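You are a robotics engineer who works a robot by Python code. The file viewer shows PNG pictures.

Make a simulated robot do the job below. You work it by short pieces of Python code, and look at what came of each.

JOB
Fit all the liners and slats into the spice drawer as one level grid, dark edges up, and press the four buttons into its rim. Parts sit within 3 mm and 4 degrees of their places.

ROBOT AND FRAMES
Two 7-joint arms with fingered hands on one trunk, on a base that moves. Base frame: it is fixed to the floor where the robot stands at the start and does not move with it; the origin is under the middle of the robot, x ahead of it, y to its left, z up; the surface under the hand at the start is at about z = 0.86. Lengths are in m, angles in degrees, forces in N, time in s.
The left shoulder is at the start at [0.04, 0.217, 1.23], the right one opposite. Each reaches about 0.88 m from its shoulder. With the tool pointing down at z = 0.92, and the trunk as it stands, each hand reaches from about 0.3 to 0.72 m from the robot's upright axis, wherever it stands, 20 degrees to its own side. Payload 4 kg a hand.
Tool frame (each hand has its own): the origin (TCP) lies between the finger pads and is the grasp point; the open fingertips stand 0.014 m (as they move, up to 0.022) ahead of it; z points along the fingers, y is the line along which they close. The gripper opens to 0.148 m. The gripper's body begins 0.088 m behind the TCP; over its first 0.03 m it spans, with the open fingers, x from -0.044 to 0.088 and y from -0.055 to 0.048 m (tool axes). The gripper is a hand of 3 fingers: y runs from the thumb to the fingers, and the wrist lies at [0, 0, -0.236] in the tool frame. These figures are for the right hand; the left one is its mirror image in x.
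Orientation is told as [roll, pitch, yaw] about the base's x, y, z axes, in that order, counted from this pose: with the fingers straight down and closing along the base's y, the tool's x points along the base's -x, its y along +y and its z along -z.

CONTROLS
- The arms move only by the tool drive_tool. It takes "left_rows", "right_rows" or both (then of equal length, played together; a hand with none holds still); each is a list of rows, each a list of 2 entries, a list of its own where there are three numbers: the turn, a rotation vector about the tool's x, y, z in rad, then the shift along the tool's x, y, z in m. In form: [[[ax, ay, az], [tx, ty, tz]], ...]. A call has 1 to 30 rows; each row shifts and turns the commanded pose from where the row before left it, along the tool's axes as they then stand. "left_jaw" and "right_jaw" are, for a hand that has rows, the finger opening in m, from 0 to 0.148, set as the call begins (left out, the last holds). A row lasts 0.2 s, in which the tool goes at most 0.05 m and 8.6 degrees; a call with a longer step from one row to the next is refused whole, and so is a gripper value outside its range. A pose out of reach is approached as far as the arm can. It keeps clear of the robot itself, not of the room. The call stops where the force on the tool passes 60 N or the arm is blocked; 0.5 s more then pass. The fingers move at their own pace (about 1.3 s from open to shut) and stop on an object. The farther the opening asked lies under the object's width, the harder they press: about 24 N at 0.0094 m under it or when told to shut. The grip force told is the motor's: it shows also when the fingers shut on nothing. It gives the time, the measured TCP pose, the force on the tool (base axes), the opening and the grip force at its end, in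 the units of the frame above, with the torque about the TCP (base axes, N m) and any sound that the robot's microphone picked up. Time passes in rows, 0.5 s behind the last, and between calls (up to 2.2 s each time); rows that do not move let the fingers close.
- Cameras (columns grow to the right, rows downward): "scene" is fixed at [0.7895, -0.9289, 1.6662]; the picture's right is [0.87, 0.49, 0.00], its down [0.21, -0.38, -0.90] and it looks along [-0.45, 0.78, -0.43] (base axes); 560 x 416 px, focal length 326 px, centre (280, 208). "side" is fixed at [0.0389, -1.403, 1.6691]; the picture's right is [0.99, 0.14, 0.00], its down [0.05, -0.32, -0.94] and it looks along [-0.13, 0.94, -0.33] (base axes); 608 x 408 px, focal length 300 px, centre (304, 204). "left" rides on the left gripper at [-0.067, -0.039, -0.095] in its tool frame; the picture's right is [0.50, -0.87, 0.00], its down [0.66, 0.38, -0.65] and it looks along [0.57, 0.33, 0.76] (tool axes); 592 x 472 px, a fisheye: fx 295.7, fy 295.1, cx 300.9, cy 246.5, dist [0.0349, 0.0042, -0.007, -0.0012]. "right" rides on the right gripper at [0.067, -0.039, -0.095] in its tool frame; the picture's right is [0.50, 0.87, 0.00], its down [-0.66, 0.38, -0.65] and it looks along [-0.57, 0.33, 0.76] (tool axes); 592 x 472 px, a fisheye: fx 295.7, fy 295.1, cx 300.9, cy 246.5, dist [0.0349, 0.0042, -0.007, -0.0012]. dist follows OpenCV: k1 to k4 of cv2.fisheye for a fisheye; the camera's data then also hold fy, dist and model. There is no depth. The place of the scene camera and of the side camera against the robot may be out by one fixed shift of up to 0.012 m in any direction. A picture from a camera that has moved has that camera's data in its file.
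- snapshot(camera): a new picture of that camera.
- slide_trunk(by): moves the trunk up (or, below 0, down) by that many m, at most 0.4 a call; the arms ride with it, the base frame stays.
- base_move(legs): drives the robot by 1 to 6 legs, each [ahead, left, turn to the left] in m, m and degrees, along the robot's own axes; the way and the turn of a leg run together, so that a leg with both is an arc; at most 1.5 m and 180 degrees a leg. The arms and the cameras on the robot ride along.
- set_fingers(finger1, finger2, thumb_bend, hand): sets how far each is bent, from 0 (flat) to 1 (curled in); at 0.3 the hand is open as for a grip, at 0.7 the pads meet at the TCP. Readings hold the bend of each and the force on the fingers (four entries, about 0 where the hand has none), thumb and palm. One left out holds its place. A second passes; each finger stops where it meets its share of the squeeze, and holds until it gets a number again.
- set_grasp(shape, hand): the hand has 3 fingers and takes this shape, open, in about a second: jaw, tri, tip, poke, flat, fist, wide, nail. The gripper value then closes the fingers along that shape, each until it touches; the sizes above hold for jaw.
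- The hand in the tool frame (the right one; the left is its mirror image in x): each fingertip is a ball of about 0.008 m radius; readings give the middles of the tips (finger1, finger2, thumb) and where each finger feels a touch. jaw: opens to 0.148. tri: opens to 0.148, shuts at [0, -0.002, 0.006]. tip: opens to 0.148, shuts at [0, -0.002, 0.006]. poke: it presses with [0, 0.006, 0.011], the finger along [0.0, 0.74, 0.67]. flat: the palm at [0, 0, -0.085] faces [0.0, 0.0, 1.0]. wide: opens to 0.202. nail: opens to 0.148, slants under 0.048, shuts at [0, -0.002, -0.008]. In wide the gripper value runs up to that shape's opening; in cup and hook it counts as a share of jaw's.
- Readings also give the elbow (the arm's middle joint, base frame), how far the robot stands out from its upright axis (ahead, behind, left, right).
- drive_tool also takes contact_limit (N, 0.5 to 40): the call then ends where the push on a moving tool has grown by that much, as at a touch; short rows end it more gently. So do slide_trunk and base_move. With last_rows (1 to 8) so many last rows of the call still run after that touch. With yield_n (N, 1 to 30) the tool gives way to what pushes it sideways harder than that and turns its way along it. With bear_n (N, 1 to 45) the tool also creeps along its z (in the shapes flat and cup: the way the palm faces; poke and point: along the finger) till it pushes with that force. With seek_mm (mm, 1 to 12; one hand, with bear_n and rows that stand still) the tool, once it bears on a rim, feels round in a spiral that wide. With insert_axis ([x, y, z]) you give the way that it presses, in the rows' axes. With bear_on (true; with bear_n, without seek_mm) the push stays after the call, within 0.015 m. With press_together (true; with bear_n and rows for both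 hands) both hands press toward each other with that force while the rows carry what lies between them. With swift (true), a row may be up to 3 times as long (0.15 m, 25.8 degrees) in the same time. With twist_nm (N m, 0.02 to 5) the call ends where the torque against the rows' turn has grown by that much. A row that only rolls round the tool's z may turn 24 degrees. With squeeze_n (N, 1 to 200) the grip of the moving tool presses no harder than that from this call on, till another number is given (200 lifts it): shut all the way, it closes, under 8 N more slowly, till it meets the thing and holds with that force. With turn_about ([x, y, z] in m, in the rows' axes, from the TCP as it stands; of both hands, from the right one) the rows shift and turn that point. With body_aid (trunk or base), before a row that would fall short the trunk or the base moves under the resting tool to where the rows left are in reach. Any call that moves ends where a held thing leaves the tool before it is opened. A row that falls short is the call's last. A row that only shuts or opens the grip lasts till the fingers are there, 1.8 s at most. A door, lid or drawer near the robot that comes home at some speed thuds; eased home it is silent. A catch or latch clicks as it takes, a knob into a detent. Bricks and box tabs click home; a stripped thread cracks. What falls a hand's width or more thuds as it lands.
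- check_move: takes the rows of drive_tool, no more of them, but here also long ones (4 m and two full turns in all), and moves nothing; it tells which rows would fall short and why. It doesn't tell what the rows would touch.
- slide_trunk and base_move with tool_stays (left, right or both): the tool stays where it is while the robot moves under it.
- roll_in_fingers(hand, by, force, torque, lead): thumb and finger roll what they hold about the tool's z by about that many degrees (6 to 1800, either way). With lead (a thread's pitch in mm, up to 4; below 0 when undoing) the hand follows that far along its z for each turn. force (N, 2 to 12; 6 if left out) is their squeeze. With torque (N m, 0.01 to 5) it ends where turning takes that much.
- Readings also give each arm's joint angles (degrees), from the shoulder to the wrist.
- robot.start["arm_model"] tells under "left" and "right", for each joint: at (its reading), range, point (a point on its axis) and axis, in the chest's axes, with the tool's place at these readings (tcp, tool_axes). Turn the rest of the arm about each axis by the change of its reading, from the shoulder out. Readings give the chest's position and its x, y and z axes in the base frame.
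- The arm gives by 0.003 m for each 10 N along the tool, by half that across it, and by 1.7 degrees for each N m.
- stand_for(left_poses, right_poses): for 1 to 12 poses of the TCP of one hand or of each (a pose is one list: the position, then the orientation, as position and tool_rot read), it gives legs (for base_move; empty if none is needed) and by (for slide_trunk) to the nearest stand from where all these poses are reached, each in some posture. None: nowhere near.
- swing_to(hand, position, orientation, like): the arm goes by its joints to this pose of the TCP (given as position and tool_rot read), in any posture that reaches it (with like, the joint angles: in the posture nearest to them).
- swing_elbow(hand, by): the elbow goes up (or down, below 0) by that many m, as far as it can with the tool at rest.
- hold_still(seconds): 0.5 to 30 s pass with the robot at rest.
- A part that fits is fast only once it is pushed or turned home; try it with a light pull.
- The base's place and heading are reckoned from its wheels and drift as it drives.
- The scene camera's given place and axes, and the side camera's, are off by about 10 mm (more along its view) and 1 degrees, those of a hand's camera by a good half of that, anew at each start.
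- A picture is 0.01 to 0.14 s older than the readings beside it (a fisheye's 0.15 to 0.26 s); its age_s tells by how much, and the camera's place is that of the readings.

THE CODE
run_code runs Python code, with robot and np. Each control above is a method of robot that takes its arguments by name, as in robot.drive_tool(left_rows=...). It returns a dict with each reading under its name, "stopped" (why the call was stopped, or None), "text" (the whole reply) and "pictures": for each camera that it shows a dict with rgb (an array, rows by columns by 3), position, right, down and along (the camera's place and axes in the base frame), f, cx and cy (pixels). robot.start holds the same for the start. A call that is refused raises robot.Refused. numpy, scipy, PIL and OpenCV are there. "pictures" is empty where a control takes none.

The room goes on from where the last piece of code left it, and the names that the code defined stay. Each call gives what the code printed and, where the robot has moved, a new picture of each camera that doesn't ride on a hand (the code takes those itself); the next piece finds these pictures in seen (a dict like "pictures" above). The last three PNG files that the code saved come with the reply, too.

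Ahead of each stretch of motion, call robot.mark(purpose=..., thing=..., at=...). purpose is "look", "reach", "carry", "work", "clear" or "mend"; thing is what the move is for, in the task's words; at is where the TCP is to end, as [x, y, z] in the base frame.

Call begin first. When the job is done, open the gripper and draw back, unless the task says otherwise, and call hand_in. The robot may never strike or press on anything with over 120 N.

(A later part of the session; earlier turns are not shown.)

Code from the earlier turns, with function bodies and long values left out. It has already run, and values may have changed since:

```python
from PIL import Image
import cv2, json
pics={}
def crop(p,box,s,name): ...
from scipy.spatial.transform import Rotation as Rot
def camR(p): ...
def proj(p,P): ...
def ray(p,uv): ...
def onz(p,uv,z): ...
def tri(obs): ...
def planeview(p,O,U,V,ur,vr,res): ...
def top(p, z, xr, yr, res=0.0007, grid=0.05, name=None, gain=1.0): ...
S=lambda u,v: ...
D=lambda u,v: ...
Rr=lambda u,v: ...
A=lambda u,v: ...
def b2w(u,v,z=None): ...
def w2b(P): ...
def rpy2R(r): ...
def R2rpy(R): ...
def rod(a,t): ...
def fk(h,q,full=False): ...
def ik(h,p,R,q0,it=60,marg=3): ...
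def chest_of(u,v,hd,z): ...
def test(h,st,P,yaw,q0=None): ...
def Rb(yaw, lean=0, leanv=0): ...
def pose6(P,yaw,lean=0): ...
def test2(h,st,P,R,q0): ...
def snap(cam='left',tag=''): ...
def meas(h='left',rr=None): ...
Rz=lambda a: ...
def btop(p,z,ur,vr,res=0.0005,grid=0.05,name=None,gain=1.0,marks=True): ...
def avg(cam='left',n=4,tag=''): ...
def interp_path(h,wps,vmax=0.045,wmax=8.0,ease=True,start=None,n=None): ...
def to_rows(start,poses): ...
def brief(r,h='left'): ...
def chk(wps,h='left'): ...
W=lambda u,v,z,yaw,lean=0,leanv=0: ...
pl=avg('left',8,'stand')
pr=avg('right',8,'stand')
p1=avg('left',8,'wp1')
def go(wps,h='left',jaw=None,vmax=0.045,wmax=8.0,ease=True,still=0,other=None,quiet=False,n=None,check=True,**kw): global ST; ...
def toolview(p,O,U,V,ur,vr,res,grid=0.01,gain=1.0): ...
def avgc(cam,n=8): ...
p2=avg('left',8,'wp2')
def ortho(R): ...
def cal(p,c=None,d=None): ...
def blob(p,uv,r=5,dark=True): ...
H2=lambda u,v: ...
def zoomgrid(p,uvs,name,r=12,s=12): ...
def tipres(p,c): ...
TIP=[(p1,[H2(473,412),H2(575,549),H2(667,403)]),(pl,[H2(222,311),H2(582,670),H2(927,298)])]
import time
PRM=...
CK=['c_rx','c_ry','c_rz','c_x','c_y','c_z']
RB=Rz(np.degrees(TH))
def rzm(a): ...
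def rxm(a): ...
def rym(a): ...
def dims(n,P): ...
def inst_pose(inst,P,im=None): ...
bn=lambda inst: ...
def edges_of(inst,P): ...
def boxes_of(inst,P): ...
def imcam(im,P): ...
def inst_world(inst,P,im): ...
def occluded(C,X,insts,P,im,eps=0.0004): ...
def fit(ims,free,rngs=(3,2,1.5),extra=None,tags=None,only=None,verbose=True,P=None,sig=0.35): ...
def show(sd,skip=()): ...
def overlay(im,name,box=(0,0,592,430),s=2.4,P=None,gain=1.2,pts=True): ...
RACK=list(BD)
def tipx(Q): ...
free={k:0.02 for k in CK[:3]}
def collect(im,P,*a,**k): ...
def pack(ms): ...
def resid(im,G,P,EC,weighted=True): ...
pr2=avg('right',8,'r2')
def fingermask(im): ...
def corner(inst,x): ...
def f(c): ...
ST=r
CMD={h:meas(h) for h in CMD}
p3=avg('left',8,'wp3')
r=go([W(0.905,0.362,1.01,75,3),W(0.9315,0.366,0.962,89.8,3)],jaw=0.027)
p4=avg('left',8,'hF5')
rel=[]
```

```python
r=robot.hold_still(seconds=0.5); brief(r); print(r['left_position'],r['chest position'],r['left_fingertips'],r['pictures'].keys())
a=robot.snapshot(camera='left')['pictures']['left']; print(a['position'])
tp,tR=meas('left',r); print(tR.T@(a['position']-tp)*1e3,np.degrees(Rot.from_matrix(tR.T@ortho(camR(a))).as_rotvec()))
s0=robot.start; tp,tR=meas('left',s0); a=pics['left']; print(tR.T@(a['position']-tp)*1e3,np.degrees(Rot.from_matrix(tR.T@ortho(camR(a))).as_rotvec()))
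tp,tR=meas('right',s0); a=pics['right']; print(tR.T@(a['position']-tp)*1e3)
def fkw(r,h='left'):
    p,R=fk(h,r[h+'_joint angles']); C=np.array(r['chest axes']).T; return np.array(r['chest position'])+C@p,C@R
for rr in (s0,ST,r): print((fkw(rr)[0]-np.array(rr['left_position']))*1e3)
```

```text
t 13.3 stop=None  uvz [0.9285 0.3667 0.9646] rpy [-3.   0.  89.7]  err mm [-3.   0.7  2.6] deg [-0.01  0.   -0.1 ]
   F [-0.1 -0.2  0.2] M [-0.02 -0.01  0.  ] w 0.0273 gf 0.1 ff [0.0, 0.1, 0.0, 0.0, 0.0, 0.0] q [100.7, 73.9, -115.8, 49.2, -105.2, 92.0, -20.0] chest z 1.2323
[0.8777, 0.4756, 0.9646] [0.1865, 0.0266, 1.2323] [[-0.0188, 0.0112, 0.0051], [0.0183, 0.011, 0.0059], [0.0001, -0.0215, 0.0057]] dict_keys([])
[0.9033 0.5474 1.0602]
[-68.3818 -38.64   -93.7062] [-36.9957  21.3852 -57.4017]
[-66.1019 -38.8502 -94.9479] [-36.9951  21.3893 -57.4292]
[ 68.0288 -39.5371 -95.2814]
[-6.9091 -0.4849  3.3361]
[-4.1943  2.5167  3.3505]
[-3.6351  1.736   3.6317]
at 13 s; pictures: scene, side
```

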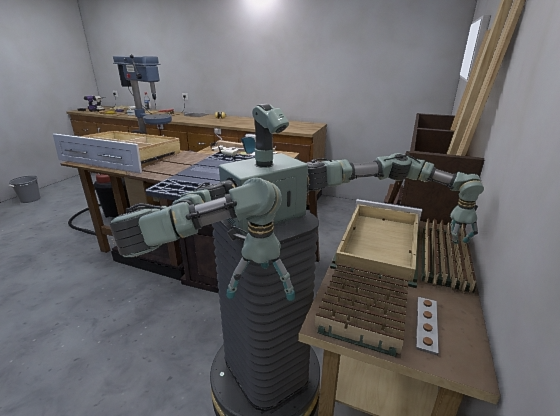

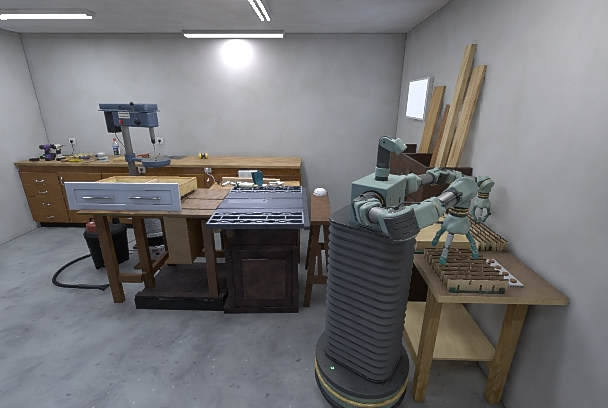

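```python
ST=r
MT=np.array([-0.0671,-0.03874,-0.095]); MR=Rot.from_rotvec(np.radians([-37.02,21.375,-57.35])).as_matrix()
def regular(im):
    if im.get('reg') or im['cam']!='left': return im
    tp,tR=im['tcp']; R2=ortho(camR(im))@MR.T; R=ortho(tR+R2); p=0.5*(tp+im['position']-R@MT)
    im['raw']=(tp,tR,im['position'].copy()); im['tcp']=(p,R); im['position']=p+R@MT; im['right'],im['down'],im['along']=(R@MR).T; im['reg']=True; im.pop('mask',None); return im
for im in (pl,p1,p2,p3,p4): regular(im)
def shot(tag,insts,n=8):
    im=regular(avg('left',n,tag)); im['insts']=list(insts); im['cmd']=(CMD['left'][0].copy(),CMD['left'][1].copy()); im['rd']={k:v for k,v in ST.items() if k!='pictures'}; return im
def impri(ims,sp=0.0007,sr=0.0012): return {'i_%s_%d'%(im['tag'],i):(sr if i<3 else sp) for im in ims for i in range(6)}
# move the model into the present odometry frame
for k in list(PRM):
    if k.endswith('_v') and not k.startswith('o_'): PRM[k]-=0.004
    if k.endswith('_u') and not k.startswith('o_'): PRM[k]-=0.001
PRM.update(o_u=-0.001,o_v=-0.004,o_yaw=0.)
for im in (p3,p4):
    sd=fit([im],impri([im],0.003,0.003),rngs=(8,5,3,2)); show(sd)
for k in list(free):
    if k.startswith('i_'): del free[k]
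free.update(o_u=.004,o_v=.004,o_yaw=.4)
TIP.append((p4,[np.array([578,510])/2.4,np.array([686,650])/2.4,np.array([783,495])/2.4]))
IMS=[pl,p1,p2,p3,p4]
t0=time.time(); sd=fit(IMS,{**free,**impri(IMS)},rngs=(3,2,1.5),extra=tipx); print(time.time()-t0); show(sd); print(tipx(PRM)*2.5)
overlay(p4,'a.png');
```

```text
wp3 1623 median |r| 0.25 px
i_wp3_0=-0.56(0.03)  i_wp3_1=-0.04(0.03)  i_wp3_2=0.02(0.01)  i_wp3_3=-0.92(0.09)  i_wp3_4=2.06(0.18)  i_wp3_5=-2.85(0.12)
hF5 894 median |r| 0.24 px
i_hF5_0=0.23(0.04)  i_hF5_1=0.01(0.03)  i_hF5_2=0.08(0.03)  i_hF5_3=0.12(0.04)  i_hF5_4=-1.14(0.13)  i_hF5_5=-3.37(0.10)
stand 959 median |r| 0.31 px
wp1 1052 median |r| 0.22 px
wp2 1497 median |r| 0.18 px
wp3 1490 median |r| 0.15 px
hF5 887 median |r| 0.16 px
71.54728984832764
c_rx=-0.16(0.04)  c_ry=-0.12(0.06)  c_rz=0.26(0.06)  c_x=6.54(0.38)  c_y=-0.76(0.39)  c_z=-1.23(0.82)  D_u=614.20(0.59)  D_v=363.74(0.62)  D_yaw=-0.36(0.07)  D_z=929.72(0.79)  D_a=139.35(0.23)  D_b=238.14(0.43)  D_t=11.92(0.10)  D_zf=869.57(0.85)  zr=921.15(0.80)  H=59.39(0.28)  LL=479.18(1.21)  LS=463.39(1.00)  LN=263.83(0.69)  ts=7.76(0.05)  tl=11.90(0.06)  sw=9.01(0.12)  gd=4.97(0.12)  rb=12.30(0.57)  P1=168.24(0.47)  P2=112.54(0.36)  P3=46.74(0.31)  P4=-7.37(0.32)  P5=-67.34(0.36)  P6=-119.48(0.39)  P7=-175.83(0.48)  Qa=-81.71(0.41)  Qb=-34.12(0.39)  Qc=15.58(0.45)  Qd=71.06(0.49)  F1_u=812.42(0.51)  F1_v=362.59(0.59)  F1_yaw=89.65(0.07)  F2_u=843.31(0.51)  F2_v=362.53(0.56)  F2_yaw=89.68(0.07)  F3_u=875.16(0.52)  F3_v=373.91(0.61)  F3_yaw=269.66(0.07)  F4_u=906.08(0.52)  F4_v=358.98(0.59)  F4_yaw=89.74(0.07)  F5_u=936.41(0.54)  F5_v=362.16(0.57)  F5_yaw=89.75(0.07)  F6_u=968.20(0.56)  F6_v=369.28(0.84)  F6_yaw=89.76(0.07)  N1_u=613.62(3.00)  N1_v=-241.24(3.00)  N1_yaw=-0.00(0.30)  N2_u=612.56(1.25)  N2_v=-202.92(1.02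)  N2_yaw=-0.03(0.26)  N3_u=612.79(0.90)  N3_v=-167.34(0.89)  N3_yaw=0.03(0.22)  N4_u=612.47(0.99)  N4_v=-131.78(0.82)  N4_yaw=0.10(0.19)  N5_u=611.89(1.13)  N5_v=-96.25(0.75)  N5_yaw=180.06(0.14)  N6_u=612.72(0.84)  N6_v=-60.61(0.71)  N6_yaw=-0.11(0.13)  N7_u=612.64(0.74)  N7_v=-24.66(0.68)  N7_yaw=179.79(0.11)  N8_u=613.08(0.72)  N8_v=11.28(0.65)  N8_yaw=-0.13(0.11)  N9_u=613.33(0.70)  N9_v=46.89(0.63)  N9_yaw=179.92(0.11)  eb=-0.55(0.10)  o_u=0.48(0.71)  o_v=-3.65(0.72)  o_yaw=-0.04(0.06)  i_stand_0=-0.04(0.05)  i_stand_1=-0.04(0.05)  i_stand_2=0.00(0.05)  i_stand_3=0.10(0.54)  i_stand_4=-0.83(0.53)  i_stand_5=-0.20(0.43)  i_wp1_0=-0.01(0.04)  i_wp1_1=-0.03(0.05)  i_wp1_2=-0.07(0.04)  i_wp1_3=0.95(0.46)  i_wp1_4=1.08(0.45)  i_wp1_5=0.80(0.38)  i_wp2_0=-0.06(0.04)  i_wp2_1=0.15(0.04)  i_wp2_2=0.04(0.04)  i_wp2_3=-1.01(0.52)  i_wp2_4=-0.23(0.53)  i_wp2_5=1.08(0.35)  i_wp3_0=-0.17(0.04)  i_wp3_1=-0.04(0.04)  i_wp3_2=-0.04(0.05)  i_wp3_3=0.23(0.49)  i_wp3_4=0.73(0.49)  i_wp3_5=-0.65(0.35)  i_hF5_0=0.11(0.05)  i_hF5_1=0.18(0.05)  i_hF5_2=0.08(0.05)  i_hF5_3=0.05(0.48)  i_hF5_4=-0.65(0.51)  i_hF5_5=-0.95(0.38)
[ 0.1861  3.0485  0.5373 -4.7549  0.7479  4.2943 -0.9501 -2.1689  0.7728 -2.5582  0.5897  1.5758 -1.2843 -0.8132  1.382  -5.5478  4.4848  3.8959]
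at 13 s; pictures: a.png
```

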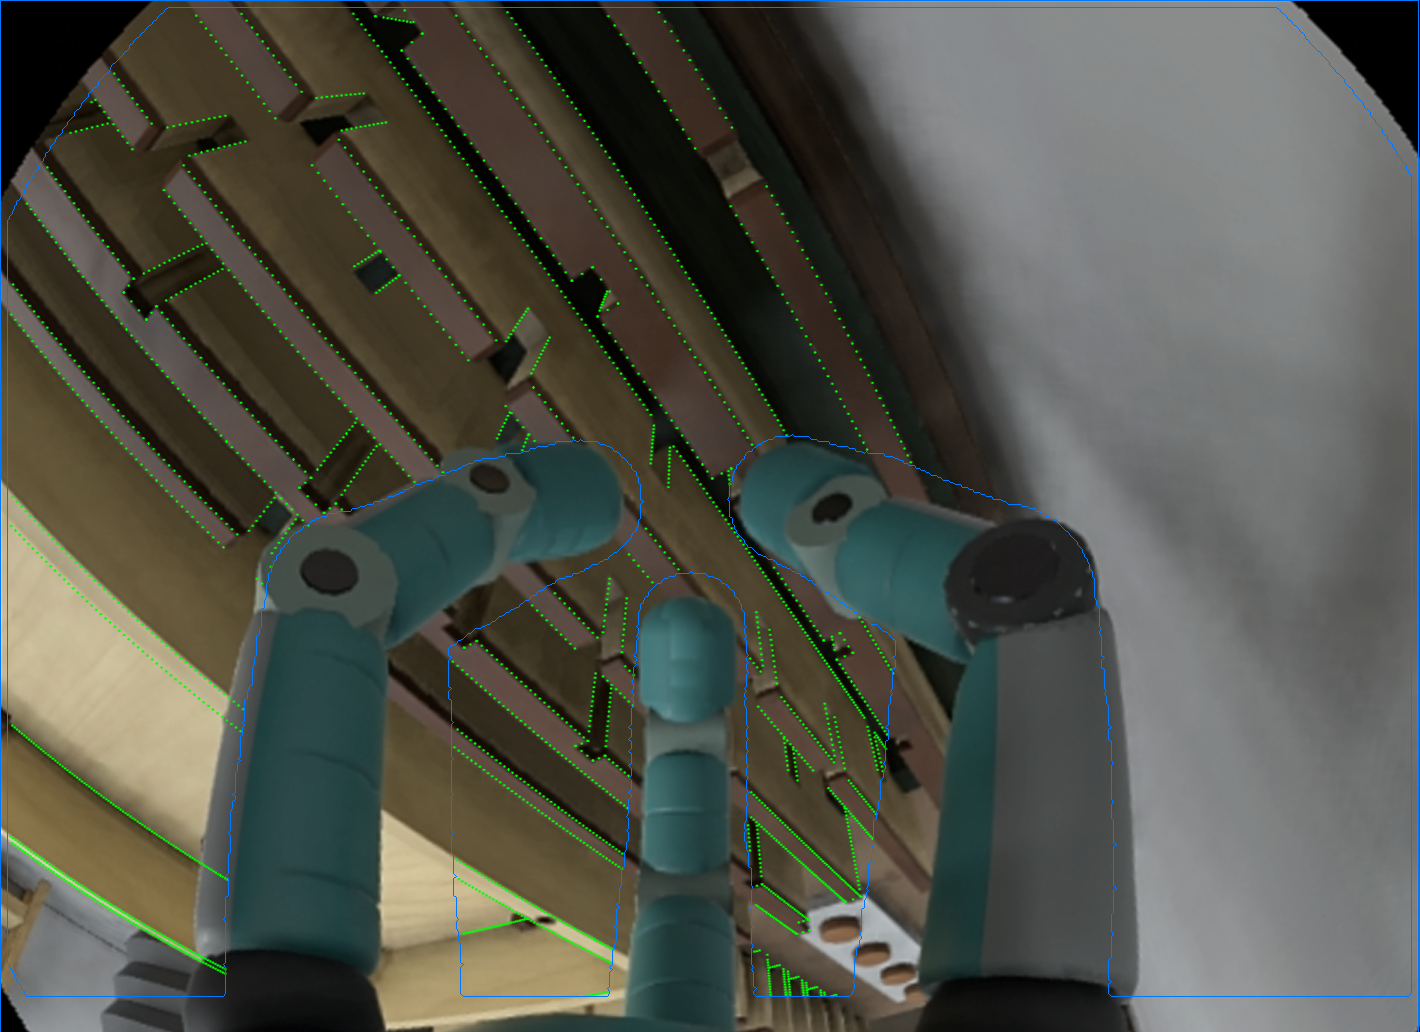

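```python
def toolpose(im,P=None):
    P=P or PRM; d=np.array([P.get('i_%s_%d'%(im['tag'],i),0.) for i in range(6)]); tp,tR=im['tcp']
    return tp+d[3:],Rot.from_rotvec(d[:3]).as_matrix()@tR
def sync(im):
    p,R=toolpose(im); print('sync: moved the commanded pose by',np.round(RB.T@(p-CMD['left'][0])*1e3,1),np.round(RB.T@np.degrees(Rot.from_matrix(R@CMD['left'][1].T).as_rotvec()),2)); CMD['left']=(p,R)
sync(p4)
print(w2b(CMD['left'][0]))
u=PRM['F5_u']-0.0054
r=go([W(u,0.3605,0.945,89.75,3),W(u,0.3605,0.9217,89.75,3)],vmax=0.008,ease=False,contact_limit=5,still=2)
p5=shot('gF5',['D']+RACK)
sd=fit([p5],impri([p5],0.002,0.002),rngs=(5,3,2)); show(sd); print(w2b(toolpose(p5)[0]))
crop({'rgb':np.clip(p5['rgb']*1.6,0,255).astype(np.uint8)},(100,0,520,340),3.2,'a.png')
```

```text
sync: moved the commanded pose by [-3.3  0.9  1.2] [0.12 0.14 0.02]
[0.9282 0.3669 0.9632]
t 15.9 stop=stopped in row 8 (left hand): the force on the tool changed by as much as was asked; the commanded pose now lies on the row's line, as far along as the tool got  uvz [0.9333 0.3588 0.9255] rpy [-3.   0.  89.7]  err mm [ 2.2 -1.7  3.8] deg [-0.01  0.   -0.05]
   F [2.3 0.8 1.4] M [0.05 0.02 0.02] w 0.026 gf 0.1 ff [1.0, 0.9, 0.1, 0.1, 0.0, 0.0] q [92.8, 71.7, -113.8, 46.6, -99.7, 85.8, -18.4] chest z 1.2323
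   >> left joints allow a turn about the tool's z of: [150.0, -190.0]
   >> stopped in row 8 (left hand): the force on the tool changed by as much as was asked; the commanded pose now lies on the row's line, as far along as the tool got
gF5 679 median |r| 0.30 px
i_gF5_0=0.10(0.05)  i_gF5_1=0.31(0.03)  i_gF5_2=0.06(0.04)  i_gF5_3=-1.40(0.05)  i_gF5_4=-0.86(0.11)  i_gF5_5=1.13(0.09)
[0.9316 0.3582 0.9261]
at 16 s; pictures: scene, side, a.png
```

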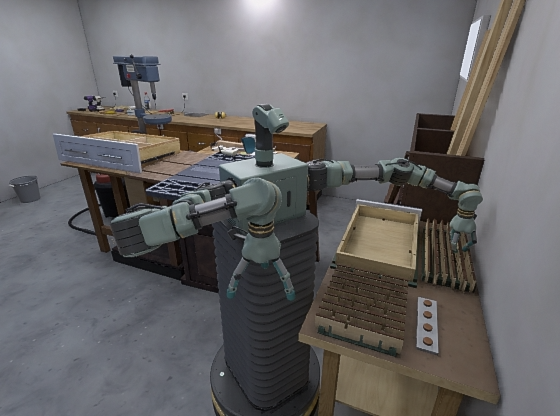

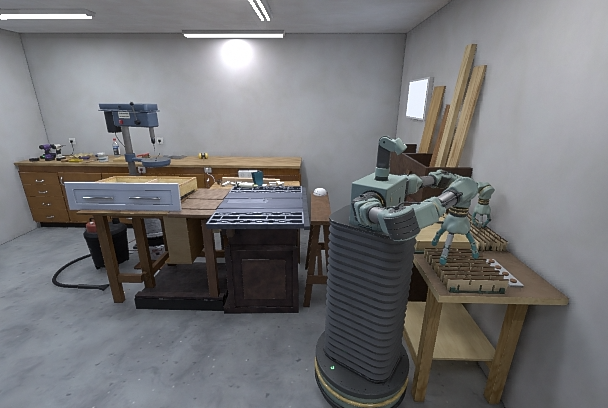

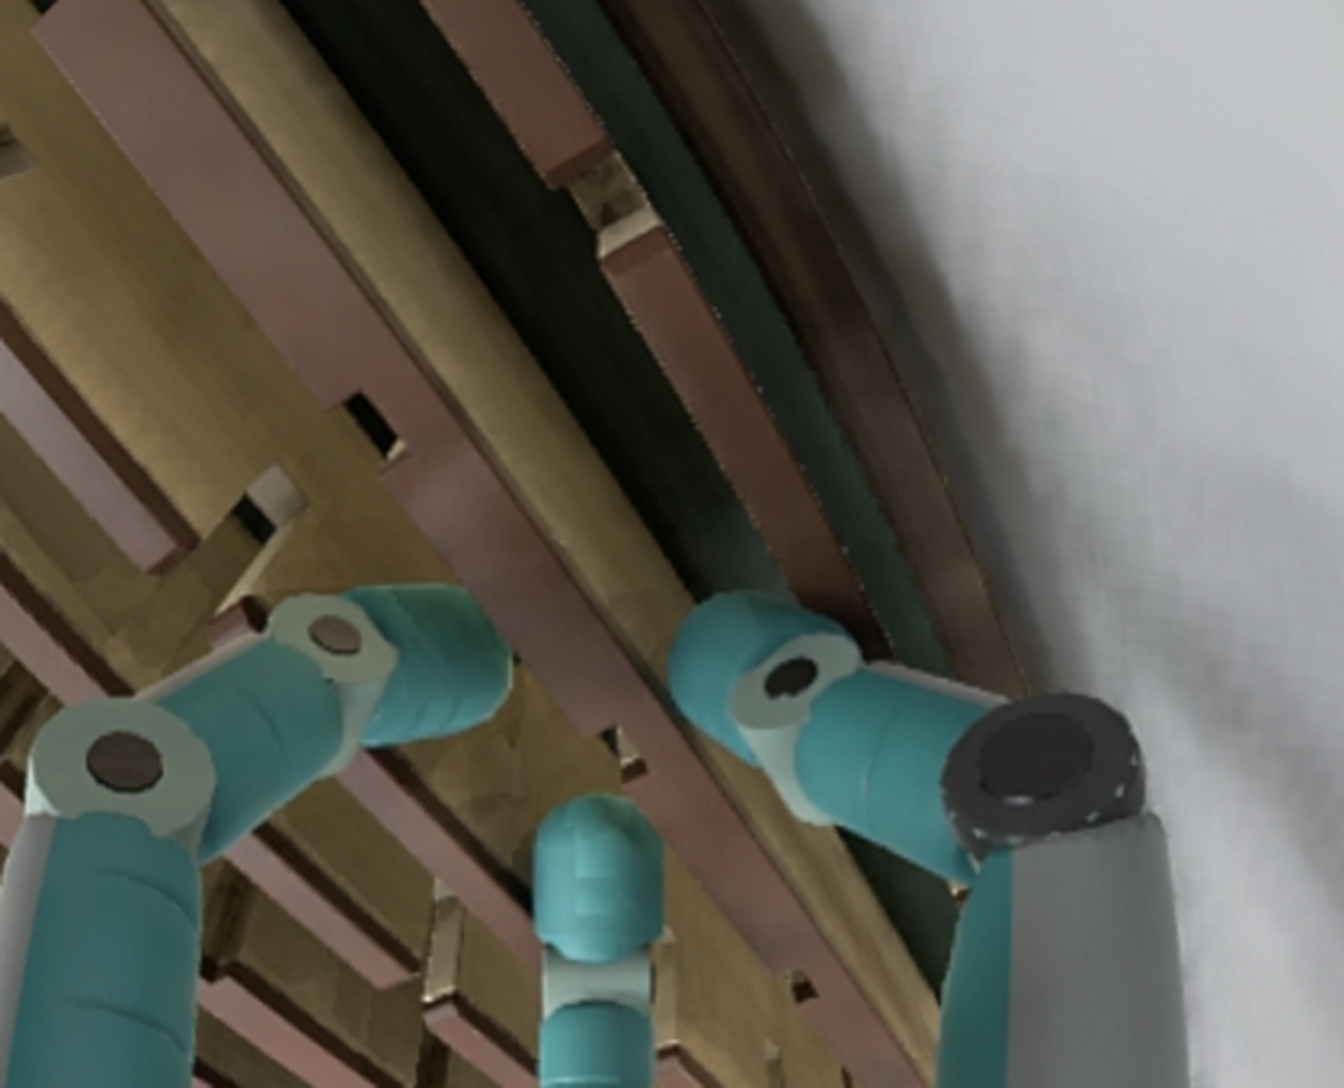

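```python
print(r['text'])
fr=impri([p5],0.002,0.002); fr.update({'F4_roll':3,'F4_u':.003,'F5_u':.002,'F5_roll':2,'F6_u':.002})
PRM_bak=dict(PRM)
sd=fit([p5],fr,rngs=(5,3,2)); show(sd); print(w2b(toolpose(p5)[0]))
overlay(p5,'a.png',gain=1.6)
Q5=dict(PRM); PRM.update(PRM_bak)
tp,tR=toolpose(p5,Q5)
for t in p5['tips']: print(w2b(tp+tR@np.array(t)))
```

```text
time_s: 15.9
left_position: [0.8834, 0.4683, 0.9255]
left_tool_rot: [-3.0, 0.0, 96.6]
left_force: [2.2, 1.1, 1.4]
left_mean force: [1.47, 1.29, 5.14]
left_torque: [0.05, 0.03, 0.02]
left_grip_width: 0.026
left_gripper_force: 0.1
left_shape: jaw
left_bend: [0.63, 0.63, 0.63]
left_finger forces: [1.0, 0.9, 0.1, 0.1, 0.0, 0.0]
left_fingertips: [[-0.0187, 0.0102, 0.0059], [0.018, 0.01, 0.0065], [0.0001, -0.0215, 0.0057]]
left_touch: [[-0.0327, 0.0238, -0.002], [0.0322, 0.024, -0.0015], -]
left_joint angles: [92.8, 71.7, -113.8, 46.6, -99.7, 85.8, -18.4]
left_elbow: [0.5953, 0.4384, 1.2284]
right_position: [0.4299, -0.3691, 1.1454]
right_tool_rot: [0.0, 0.2, -33.2]
right_force: [0.6, -0.6, 0.1]
right_mean force: [0.16, -0.09, 0.21]
right_torque: [-0.05, -0.01, -0.02]
right_grip_width: 0.1479
right_gripper_force: 0.1
right_shape: jaw
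right_bend: [0.3, 0.3, 0.3]
right_finger forces: [0.0, 0.0, 0.1, 0.0, 0.1, 0.1]
right_fingertips: [[0.0704, 0.0405, 0.0059], [-0.0713, 0.041, 0.0061], [0.0004, -0.0822, 0.0058]]
right_joint angles: [108.6, 51.3, -84.1, 118.6, -115.1, 127.6, 120.6]
right_elbow: [0.2097, -0.5301, 1.3177]
left joints allow a turn about the tool's z of: [150.0, -190.0]
trunk travel left (down, up): [-0.402, 0.103]
robot x, y, heading: [0.1814, 0.0274, -27.1]
stands out: [0.487, 0.276, 0.818, 0.548]
chest position: [0.1866, 0.0267, 1.2323]
chest axes: [[0.8903, -0.4554, -0.0038], [0.4554, 0.8903, -0.0014], [0.004, -0.0005, 1.0]]
stopped in row 8 (left hand): the force on the tool changed by as much as was asked; the commanded pose now lies on the row's line, as far along as the tool got
gF5 722 median |r| 0.25 px
i_gF5_0=0.09(0.05)  i_gF5_1=0.27(0.04)  i_gF5_2=0.08(0.04)  i_gF5_3=-1.10(0.14)  i_gF5_4=-0.85(0.11)  i_gF5_5=1.46(0.16)  F4_roll=1.98(0.23)  F4_u=908.31(0.09)  F5_u=936.53(0.11)  F5_roll=-0.17(0.10)  F6_u=968.51(0.13)
[0.9319 0.3582 0.9264]
[0.9221 0.3769 0.9201]
[0.9222 0.3402 0.9194]
[0.9537 0.358  0.9217]
at 16 s; pictures: a.png
```

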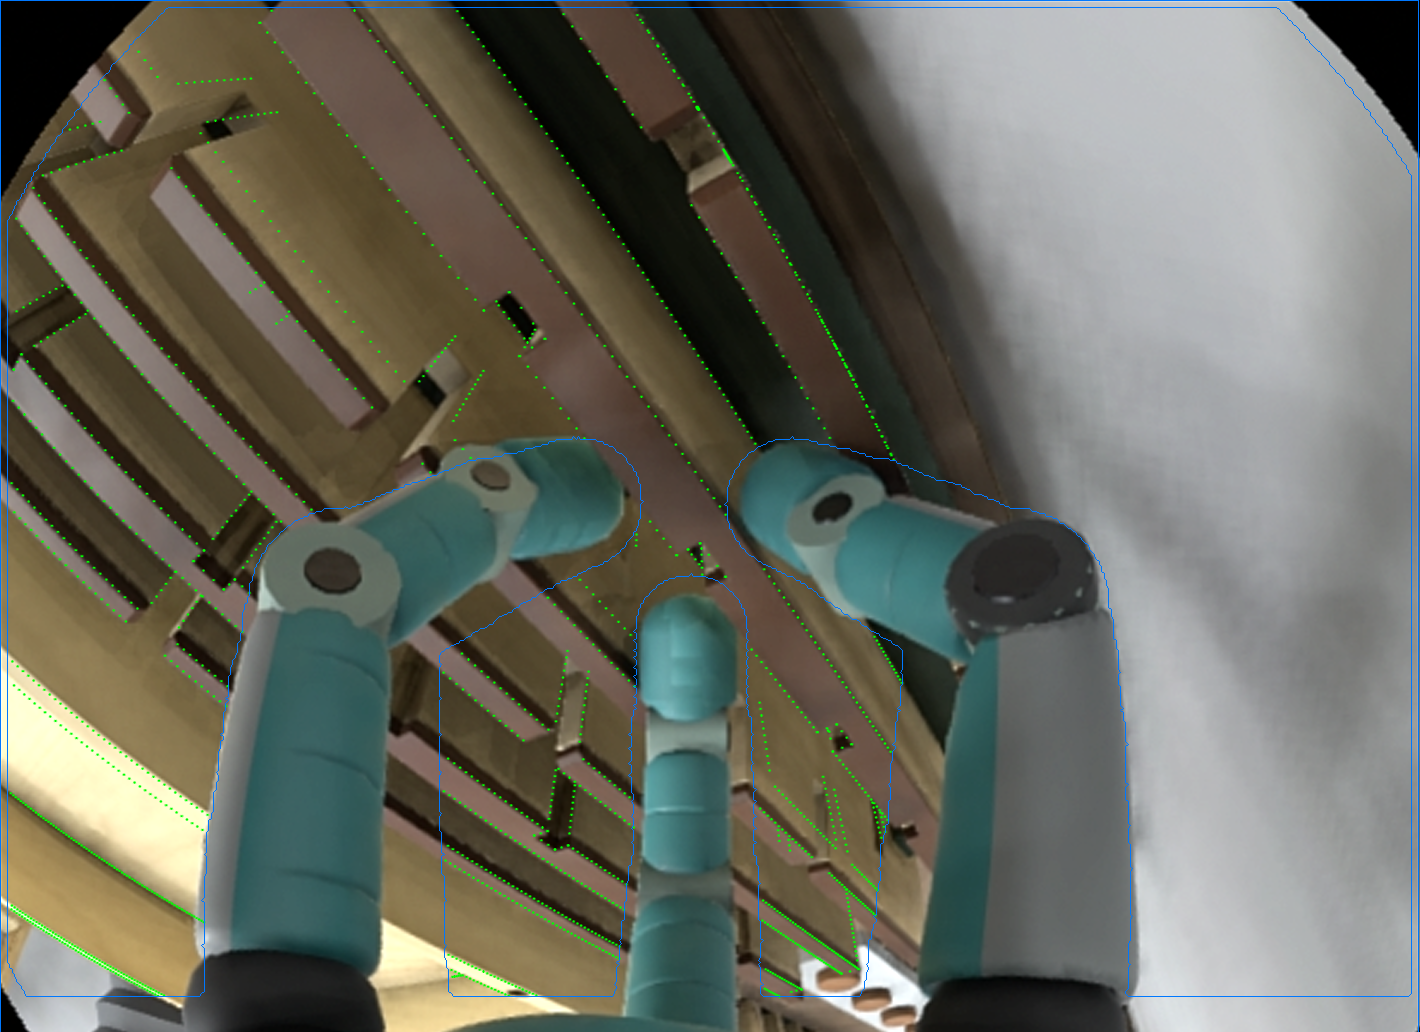

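```python
def tipplot(im,dz,col,I,box,s):
    q=imcam(im,PRM); tp,tR=toolpose(im); q['position']=q['position']-tR[:,2]*dz
    for t in im['tips']:
        X=tp+tR@np.array(t); d=X-q['position']; d/=np.linalg.norm(d); a=np.cross(d,[0,0,1]); a/=np.linalg.norm(a); b=np.cross(d,a)
        th=np.linspace(0,2*np.pi,50); uv=proj(q,X+0.008*(np.cos(th)[:,None]*a+np.sin(th)[:,None]*b))
        cv2.polylines(I,[((uv-box[:2])*s*16).astype(np.int32)],True,col,1,cv2.LINE_AA,4)
def zoom(im,box,s,gain=1.4):
    M=np.array([[s,0,-box[0]*s],[0,s,-box[1]*s]],float)
    return cv2.warpAffine(np.clip(im['rgb']*gain,0,255).astype(np.uint8),M,(int((box[2]-box[0])*s),int((box[3]-box[1])*s)),flags=cv2.INTER_CUBIC)
box=np.array([170,165,410,320]); I=zoom(p2,box,5.5); tipplot(p2,0,(255,0,0),I,box,5.5); tipplot(p2,0.005,(255,255,0),I,box,5.5); Image.fromarray(I).save('a.png')
box=np.array([50,100,530,380]); I=zoom(pl,box,3); tipplot(pl,0,(255,0,0),I,box,3); tipplot(pl,0.005,(255,255,0),I,box,3); Image.fromarray(I).save('b.png')
q=imcam(p2,PRM); q['tcp']=toolpose(p2)
I=toolview(q,[0,0,0],[0,1,0],[0,0,1],(0.02,-0.08),(-0.09,0.03),0.00013,gain=1.6); t=p2['tips'][2]; cv2.circle(I,(int((0.02-t[1])/0.00013),int((t[2]+0.09)/0.00013)),int(0.008/0.00013),(255,0,0),1)
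q2=dict(q); I2=toolview(q,[-0.008,0,0],[0,1,0],[0,0,1],(0.02,-0.08),(-0.09,0.03),0.00013,gain=1.6)
Image.fromarray(np.hstack([I,I2])).save('c.png')
```

```text
at 16 s; pictures: a.png, b.png, c.png
```

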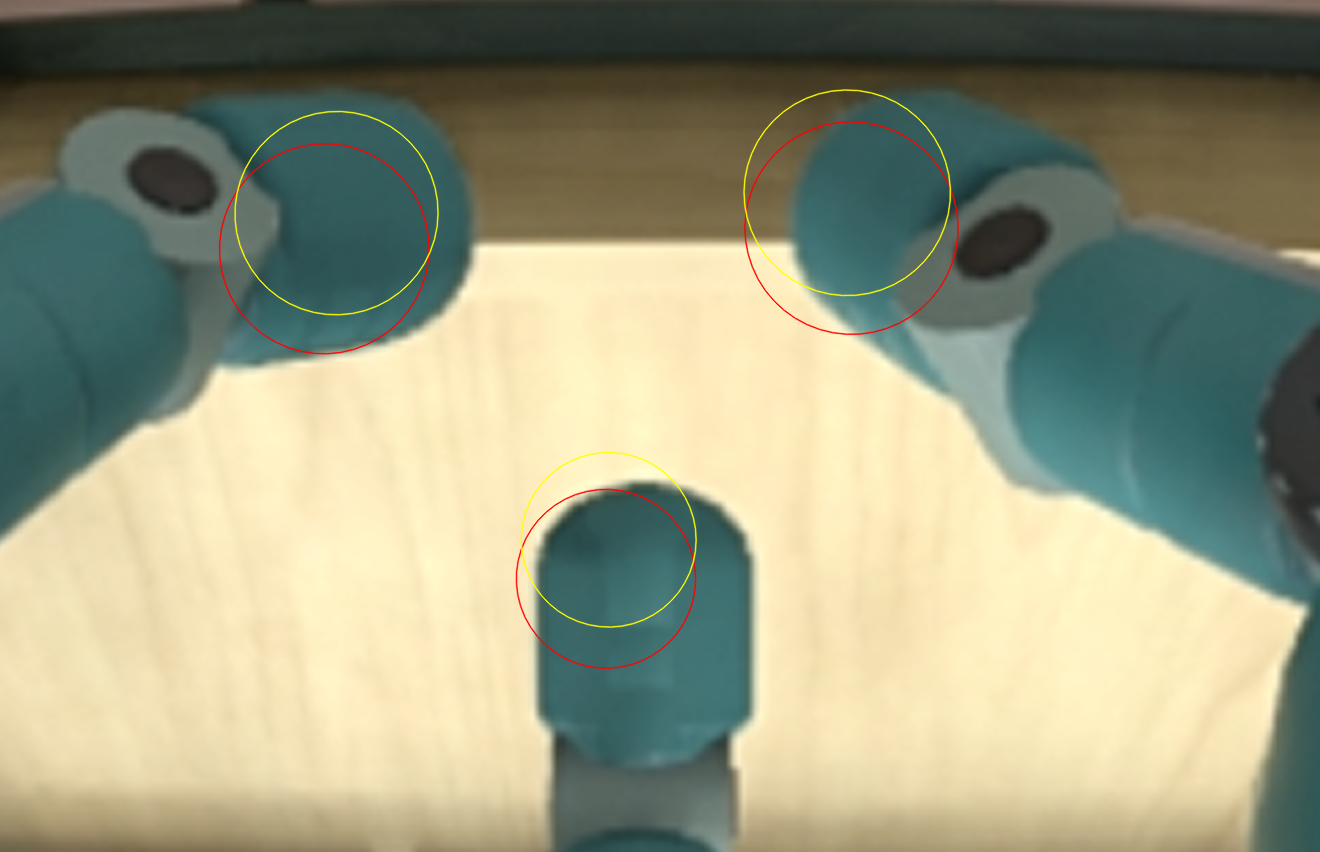

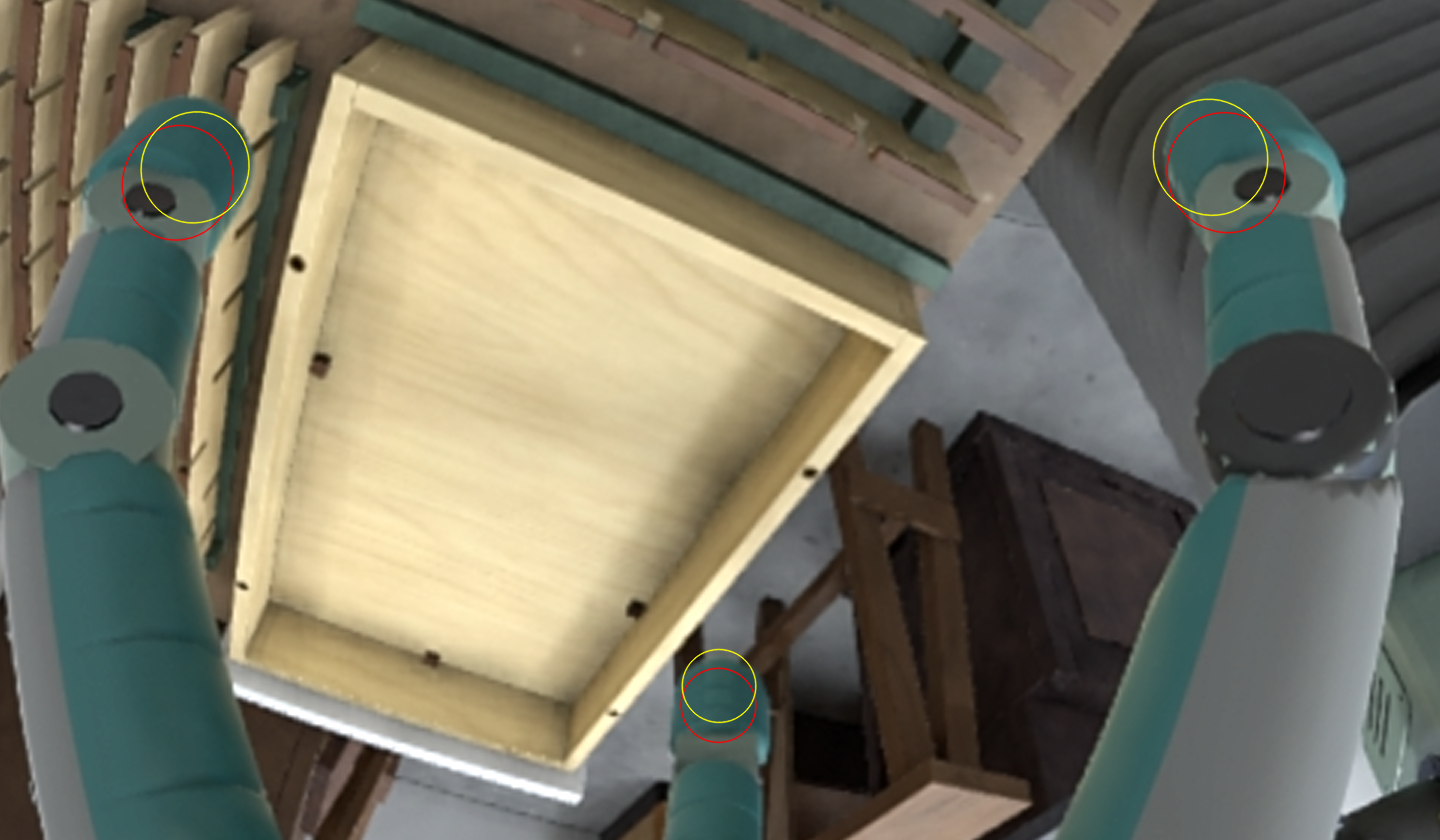

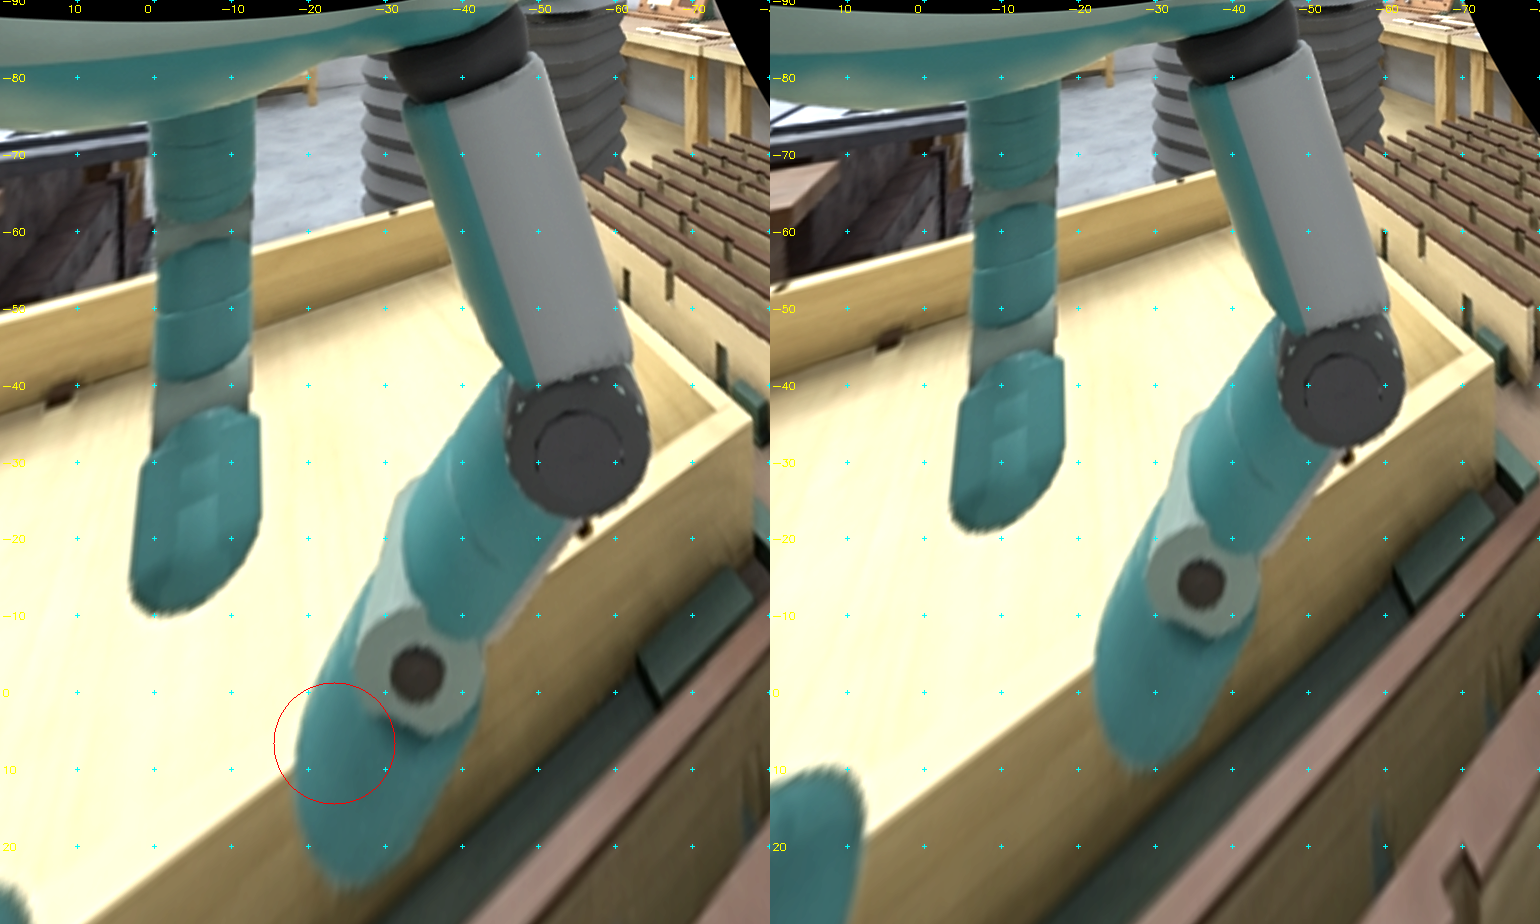

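```python
def tipplot(im,dz,col,I,box,s,rad=0.008):
    q=cal(im,np.array([PRM[k] for k in CK])); tp,tR=im['tcp']; q['position']=q['position']-tR[:,2]*dz
    for t in im['tips']:
        X=tp+tR@np.array(t); d=X-q['position']; d/=np.linalg.norm(d); a=np.cross(d,[0,0,1]); a/=np.linalg.norm(a); b=np.cross(d,a)
        th=np.linspace(0,2*np.pi,50); uv=proj(q,X+rad*(np.cos(th)[:,None]*a+np.sin(th)[:,None]*b))
        cv2.polylines(I,[((uv-box[:2])*s*16).astype(np.int32)],True,col,1,cv2.LINE_AA,4)
box=np.array([170,165,410,320]); I=zoom(p2,box,5.5); tipplot(p2,0,(255,0,0),I,box,5.5); tipplot(p2,0.005,(255,255,0),I,box,5.5); Image.fromarray(I).save('a.png')
box=np.array([50,100,530,380]); I=zoom(pl,box,3); tipplot(pl,0,(255,0,0),I,box,3); tipplot(pl,0.005,(255,255,0),I,box,3); Image.fromarray(I).save('b.png')
q=cal(p2,np.array([PRM[k] for k in CK]))
I=toolview(q,[0,0,0],[0,1,0],[0,0,1],(0.02,-0.08),(-0.09,0.03),0.00013,gain=1.6); t=p2['tips'][2]; cv2.circle(I,(int((0.02-t[1])/0.00013),int((t[2]+0.09)/0.00013)),int(0.008/0.00013),(255,0,0),1)
I2=toolview(q,[-0.008,0,0],[0,1,0],[0,0,1],(0.02,-0.08),(-0.09,0.03),0.00013,gain=1.6); cv2.circle(I2,(int((0.02-t[1])/0.00013),int((t[2]+0.09)/0.00013)),int(0.008/0.00013),(255,0,0),1)
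Image.fromarray(np.hstack([I,I2])).save('c.png')
```

```text
at 16 s; pictures: a.png, b.png, c.png
```

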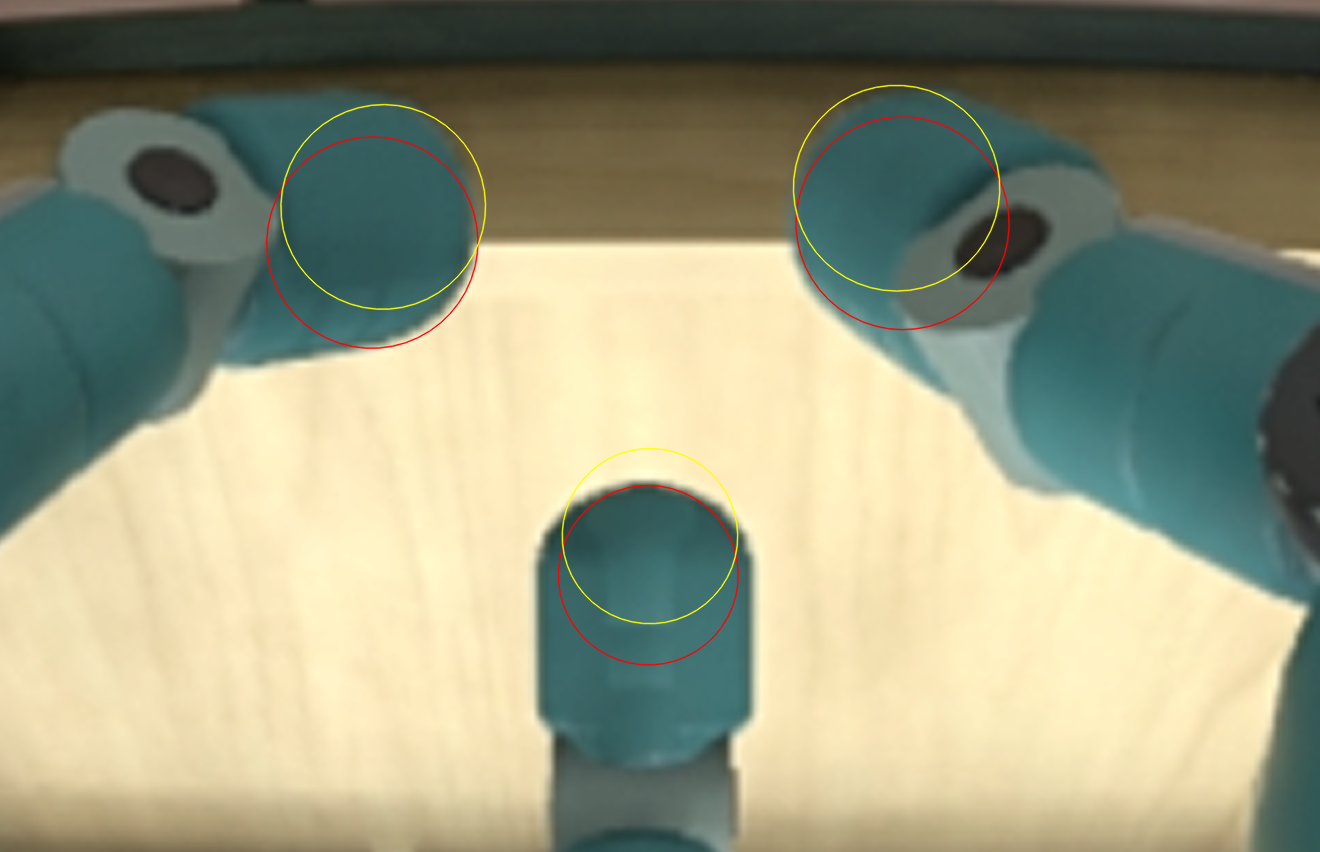

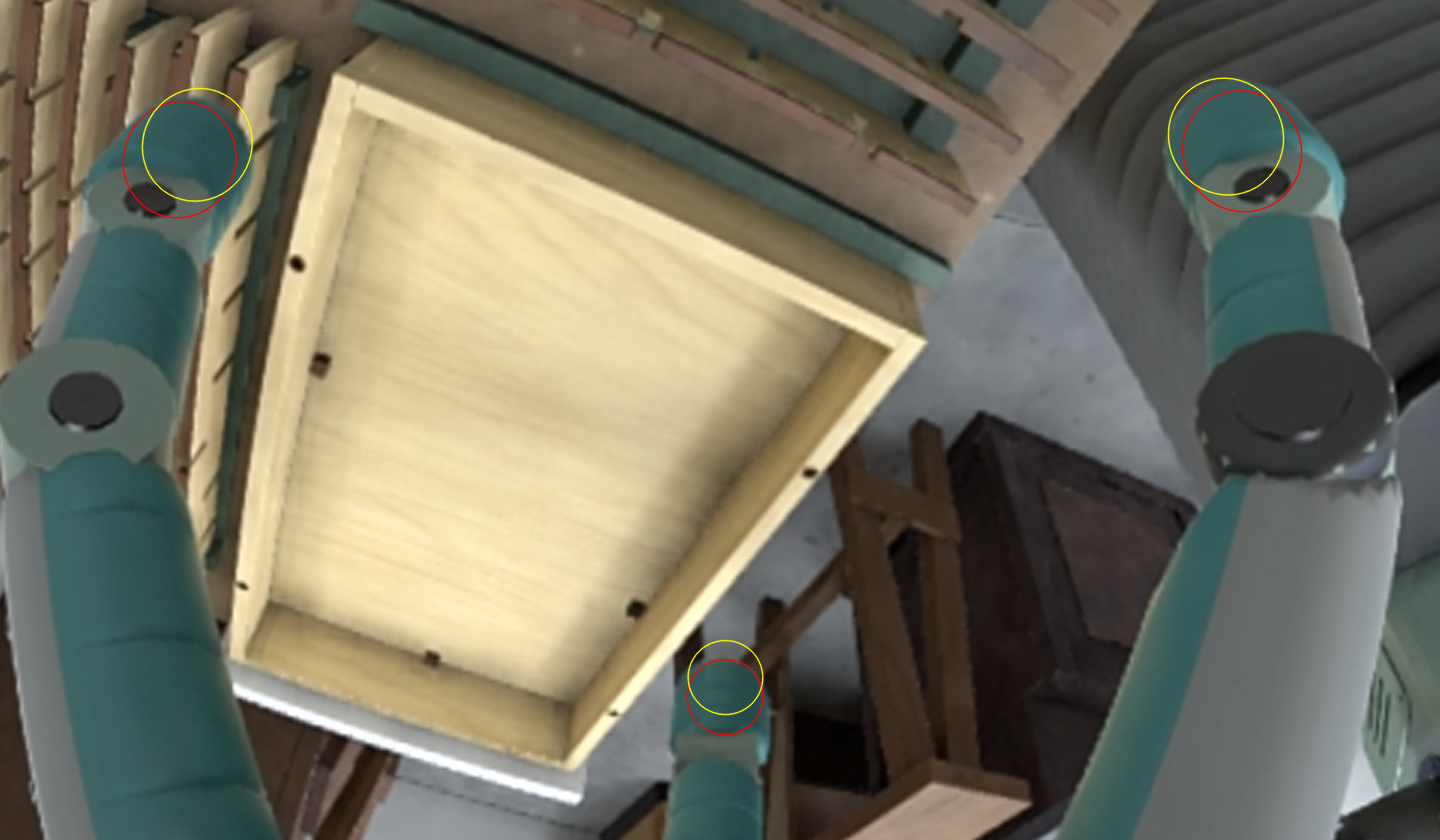

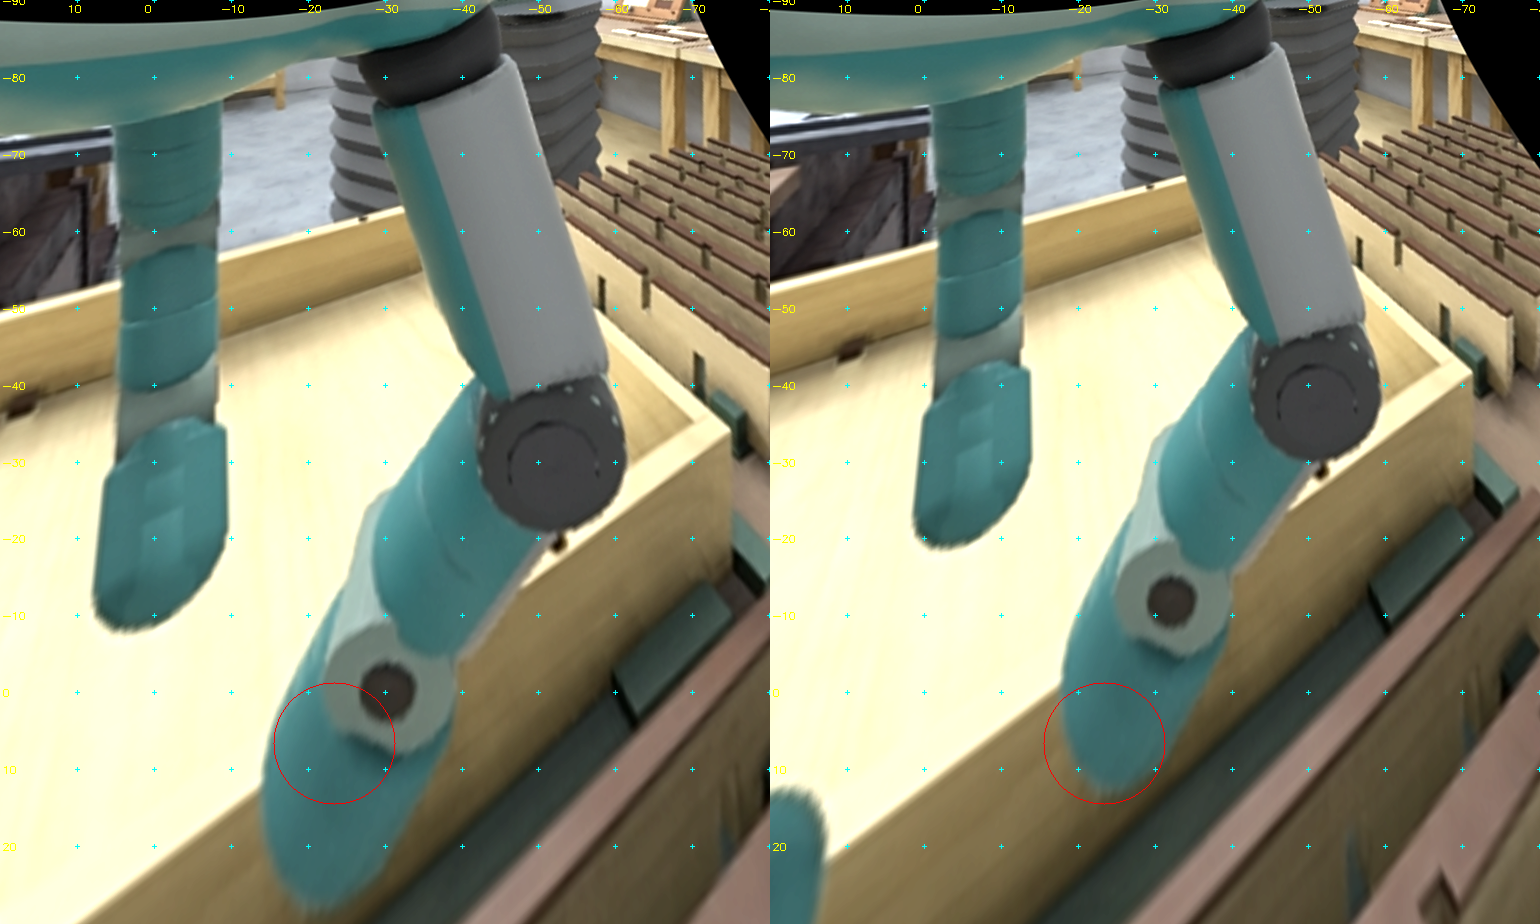

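```python
q=cal(p5,np.array([PRM[k] for k in CK]))
e=np.array([-0.866,0.5,0]); tg=np.array([-0.5,-0.866,0])
out=[]
for off in (0,0.008):
    I=toolview(q,tg*off,e,[0,0,1],(0.08,-0.01),(-0.09,0.03),0.00013,gain=1.8); t=np.array(p5['tips'][0])
    P2=lambda r_,z:(int((0.08-r_)/0.00013),int((z+0.09)/0.00013))
    cv2.circle(I,P2(t@e,t[2]),int(0.008/0.00013),(255,0,0),1); cv2.circle(I,P2(0.0402,-0.002),5,(255,0,255),-1); out.append(I)
Image.fromarray(np.hstack(out)).save('a.png')
box=np.array([100,120,400,330]); I=zoom(p5,box,4.5,1.7); tipplot(p5,0,(255,0,0),I,box,4.5)
tp,tR=p5['tcp']
for t in ([-0.0327,0.0238,-0.002],[0.0322,0.024,-0.0015]):
    uv=proj(q,tp+tR@np.array(t)); cv2.circle(I,tuple(((uv-box[:2])*4.5).astype(int)),5,(255,0,255),-1)
Image.fromarray(I).save('b.png')
btop(imcam(p5,Q5),0.9212,(0.84,1.0),(0.25,0.47),0.00016,grid=0.01,name='c.png',gain=1.7,marks=False);
```

```text
at 16 s; pictures: a.png, b.png, c.png
```

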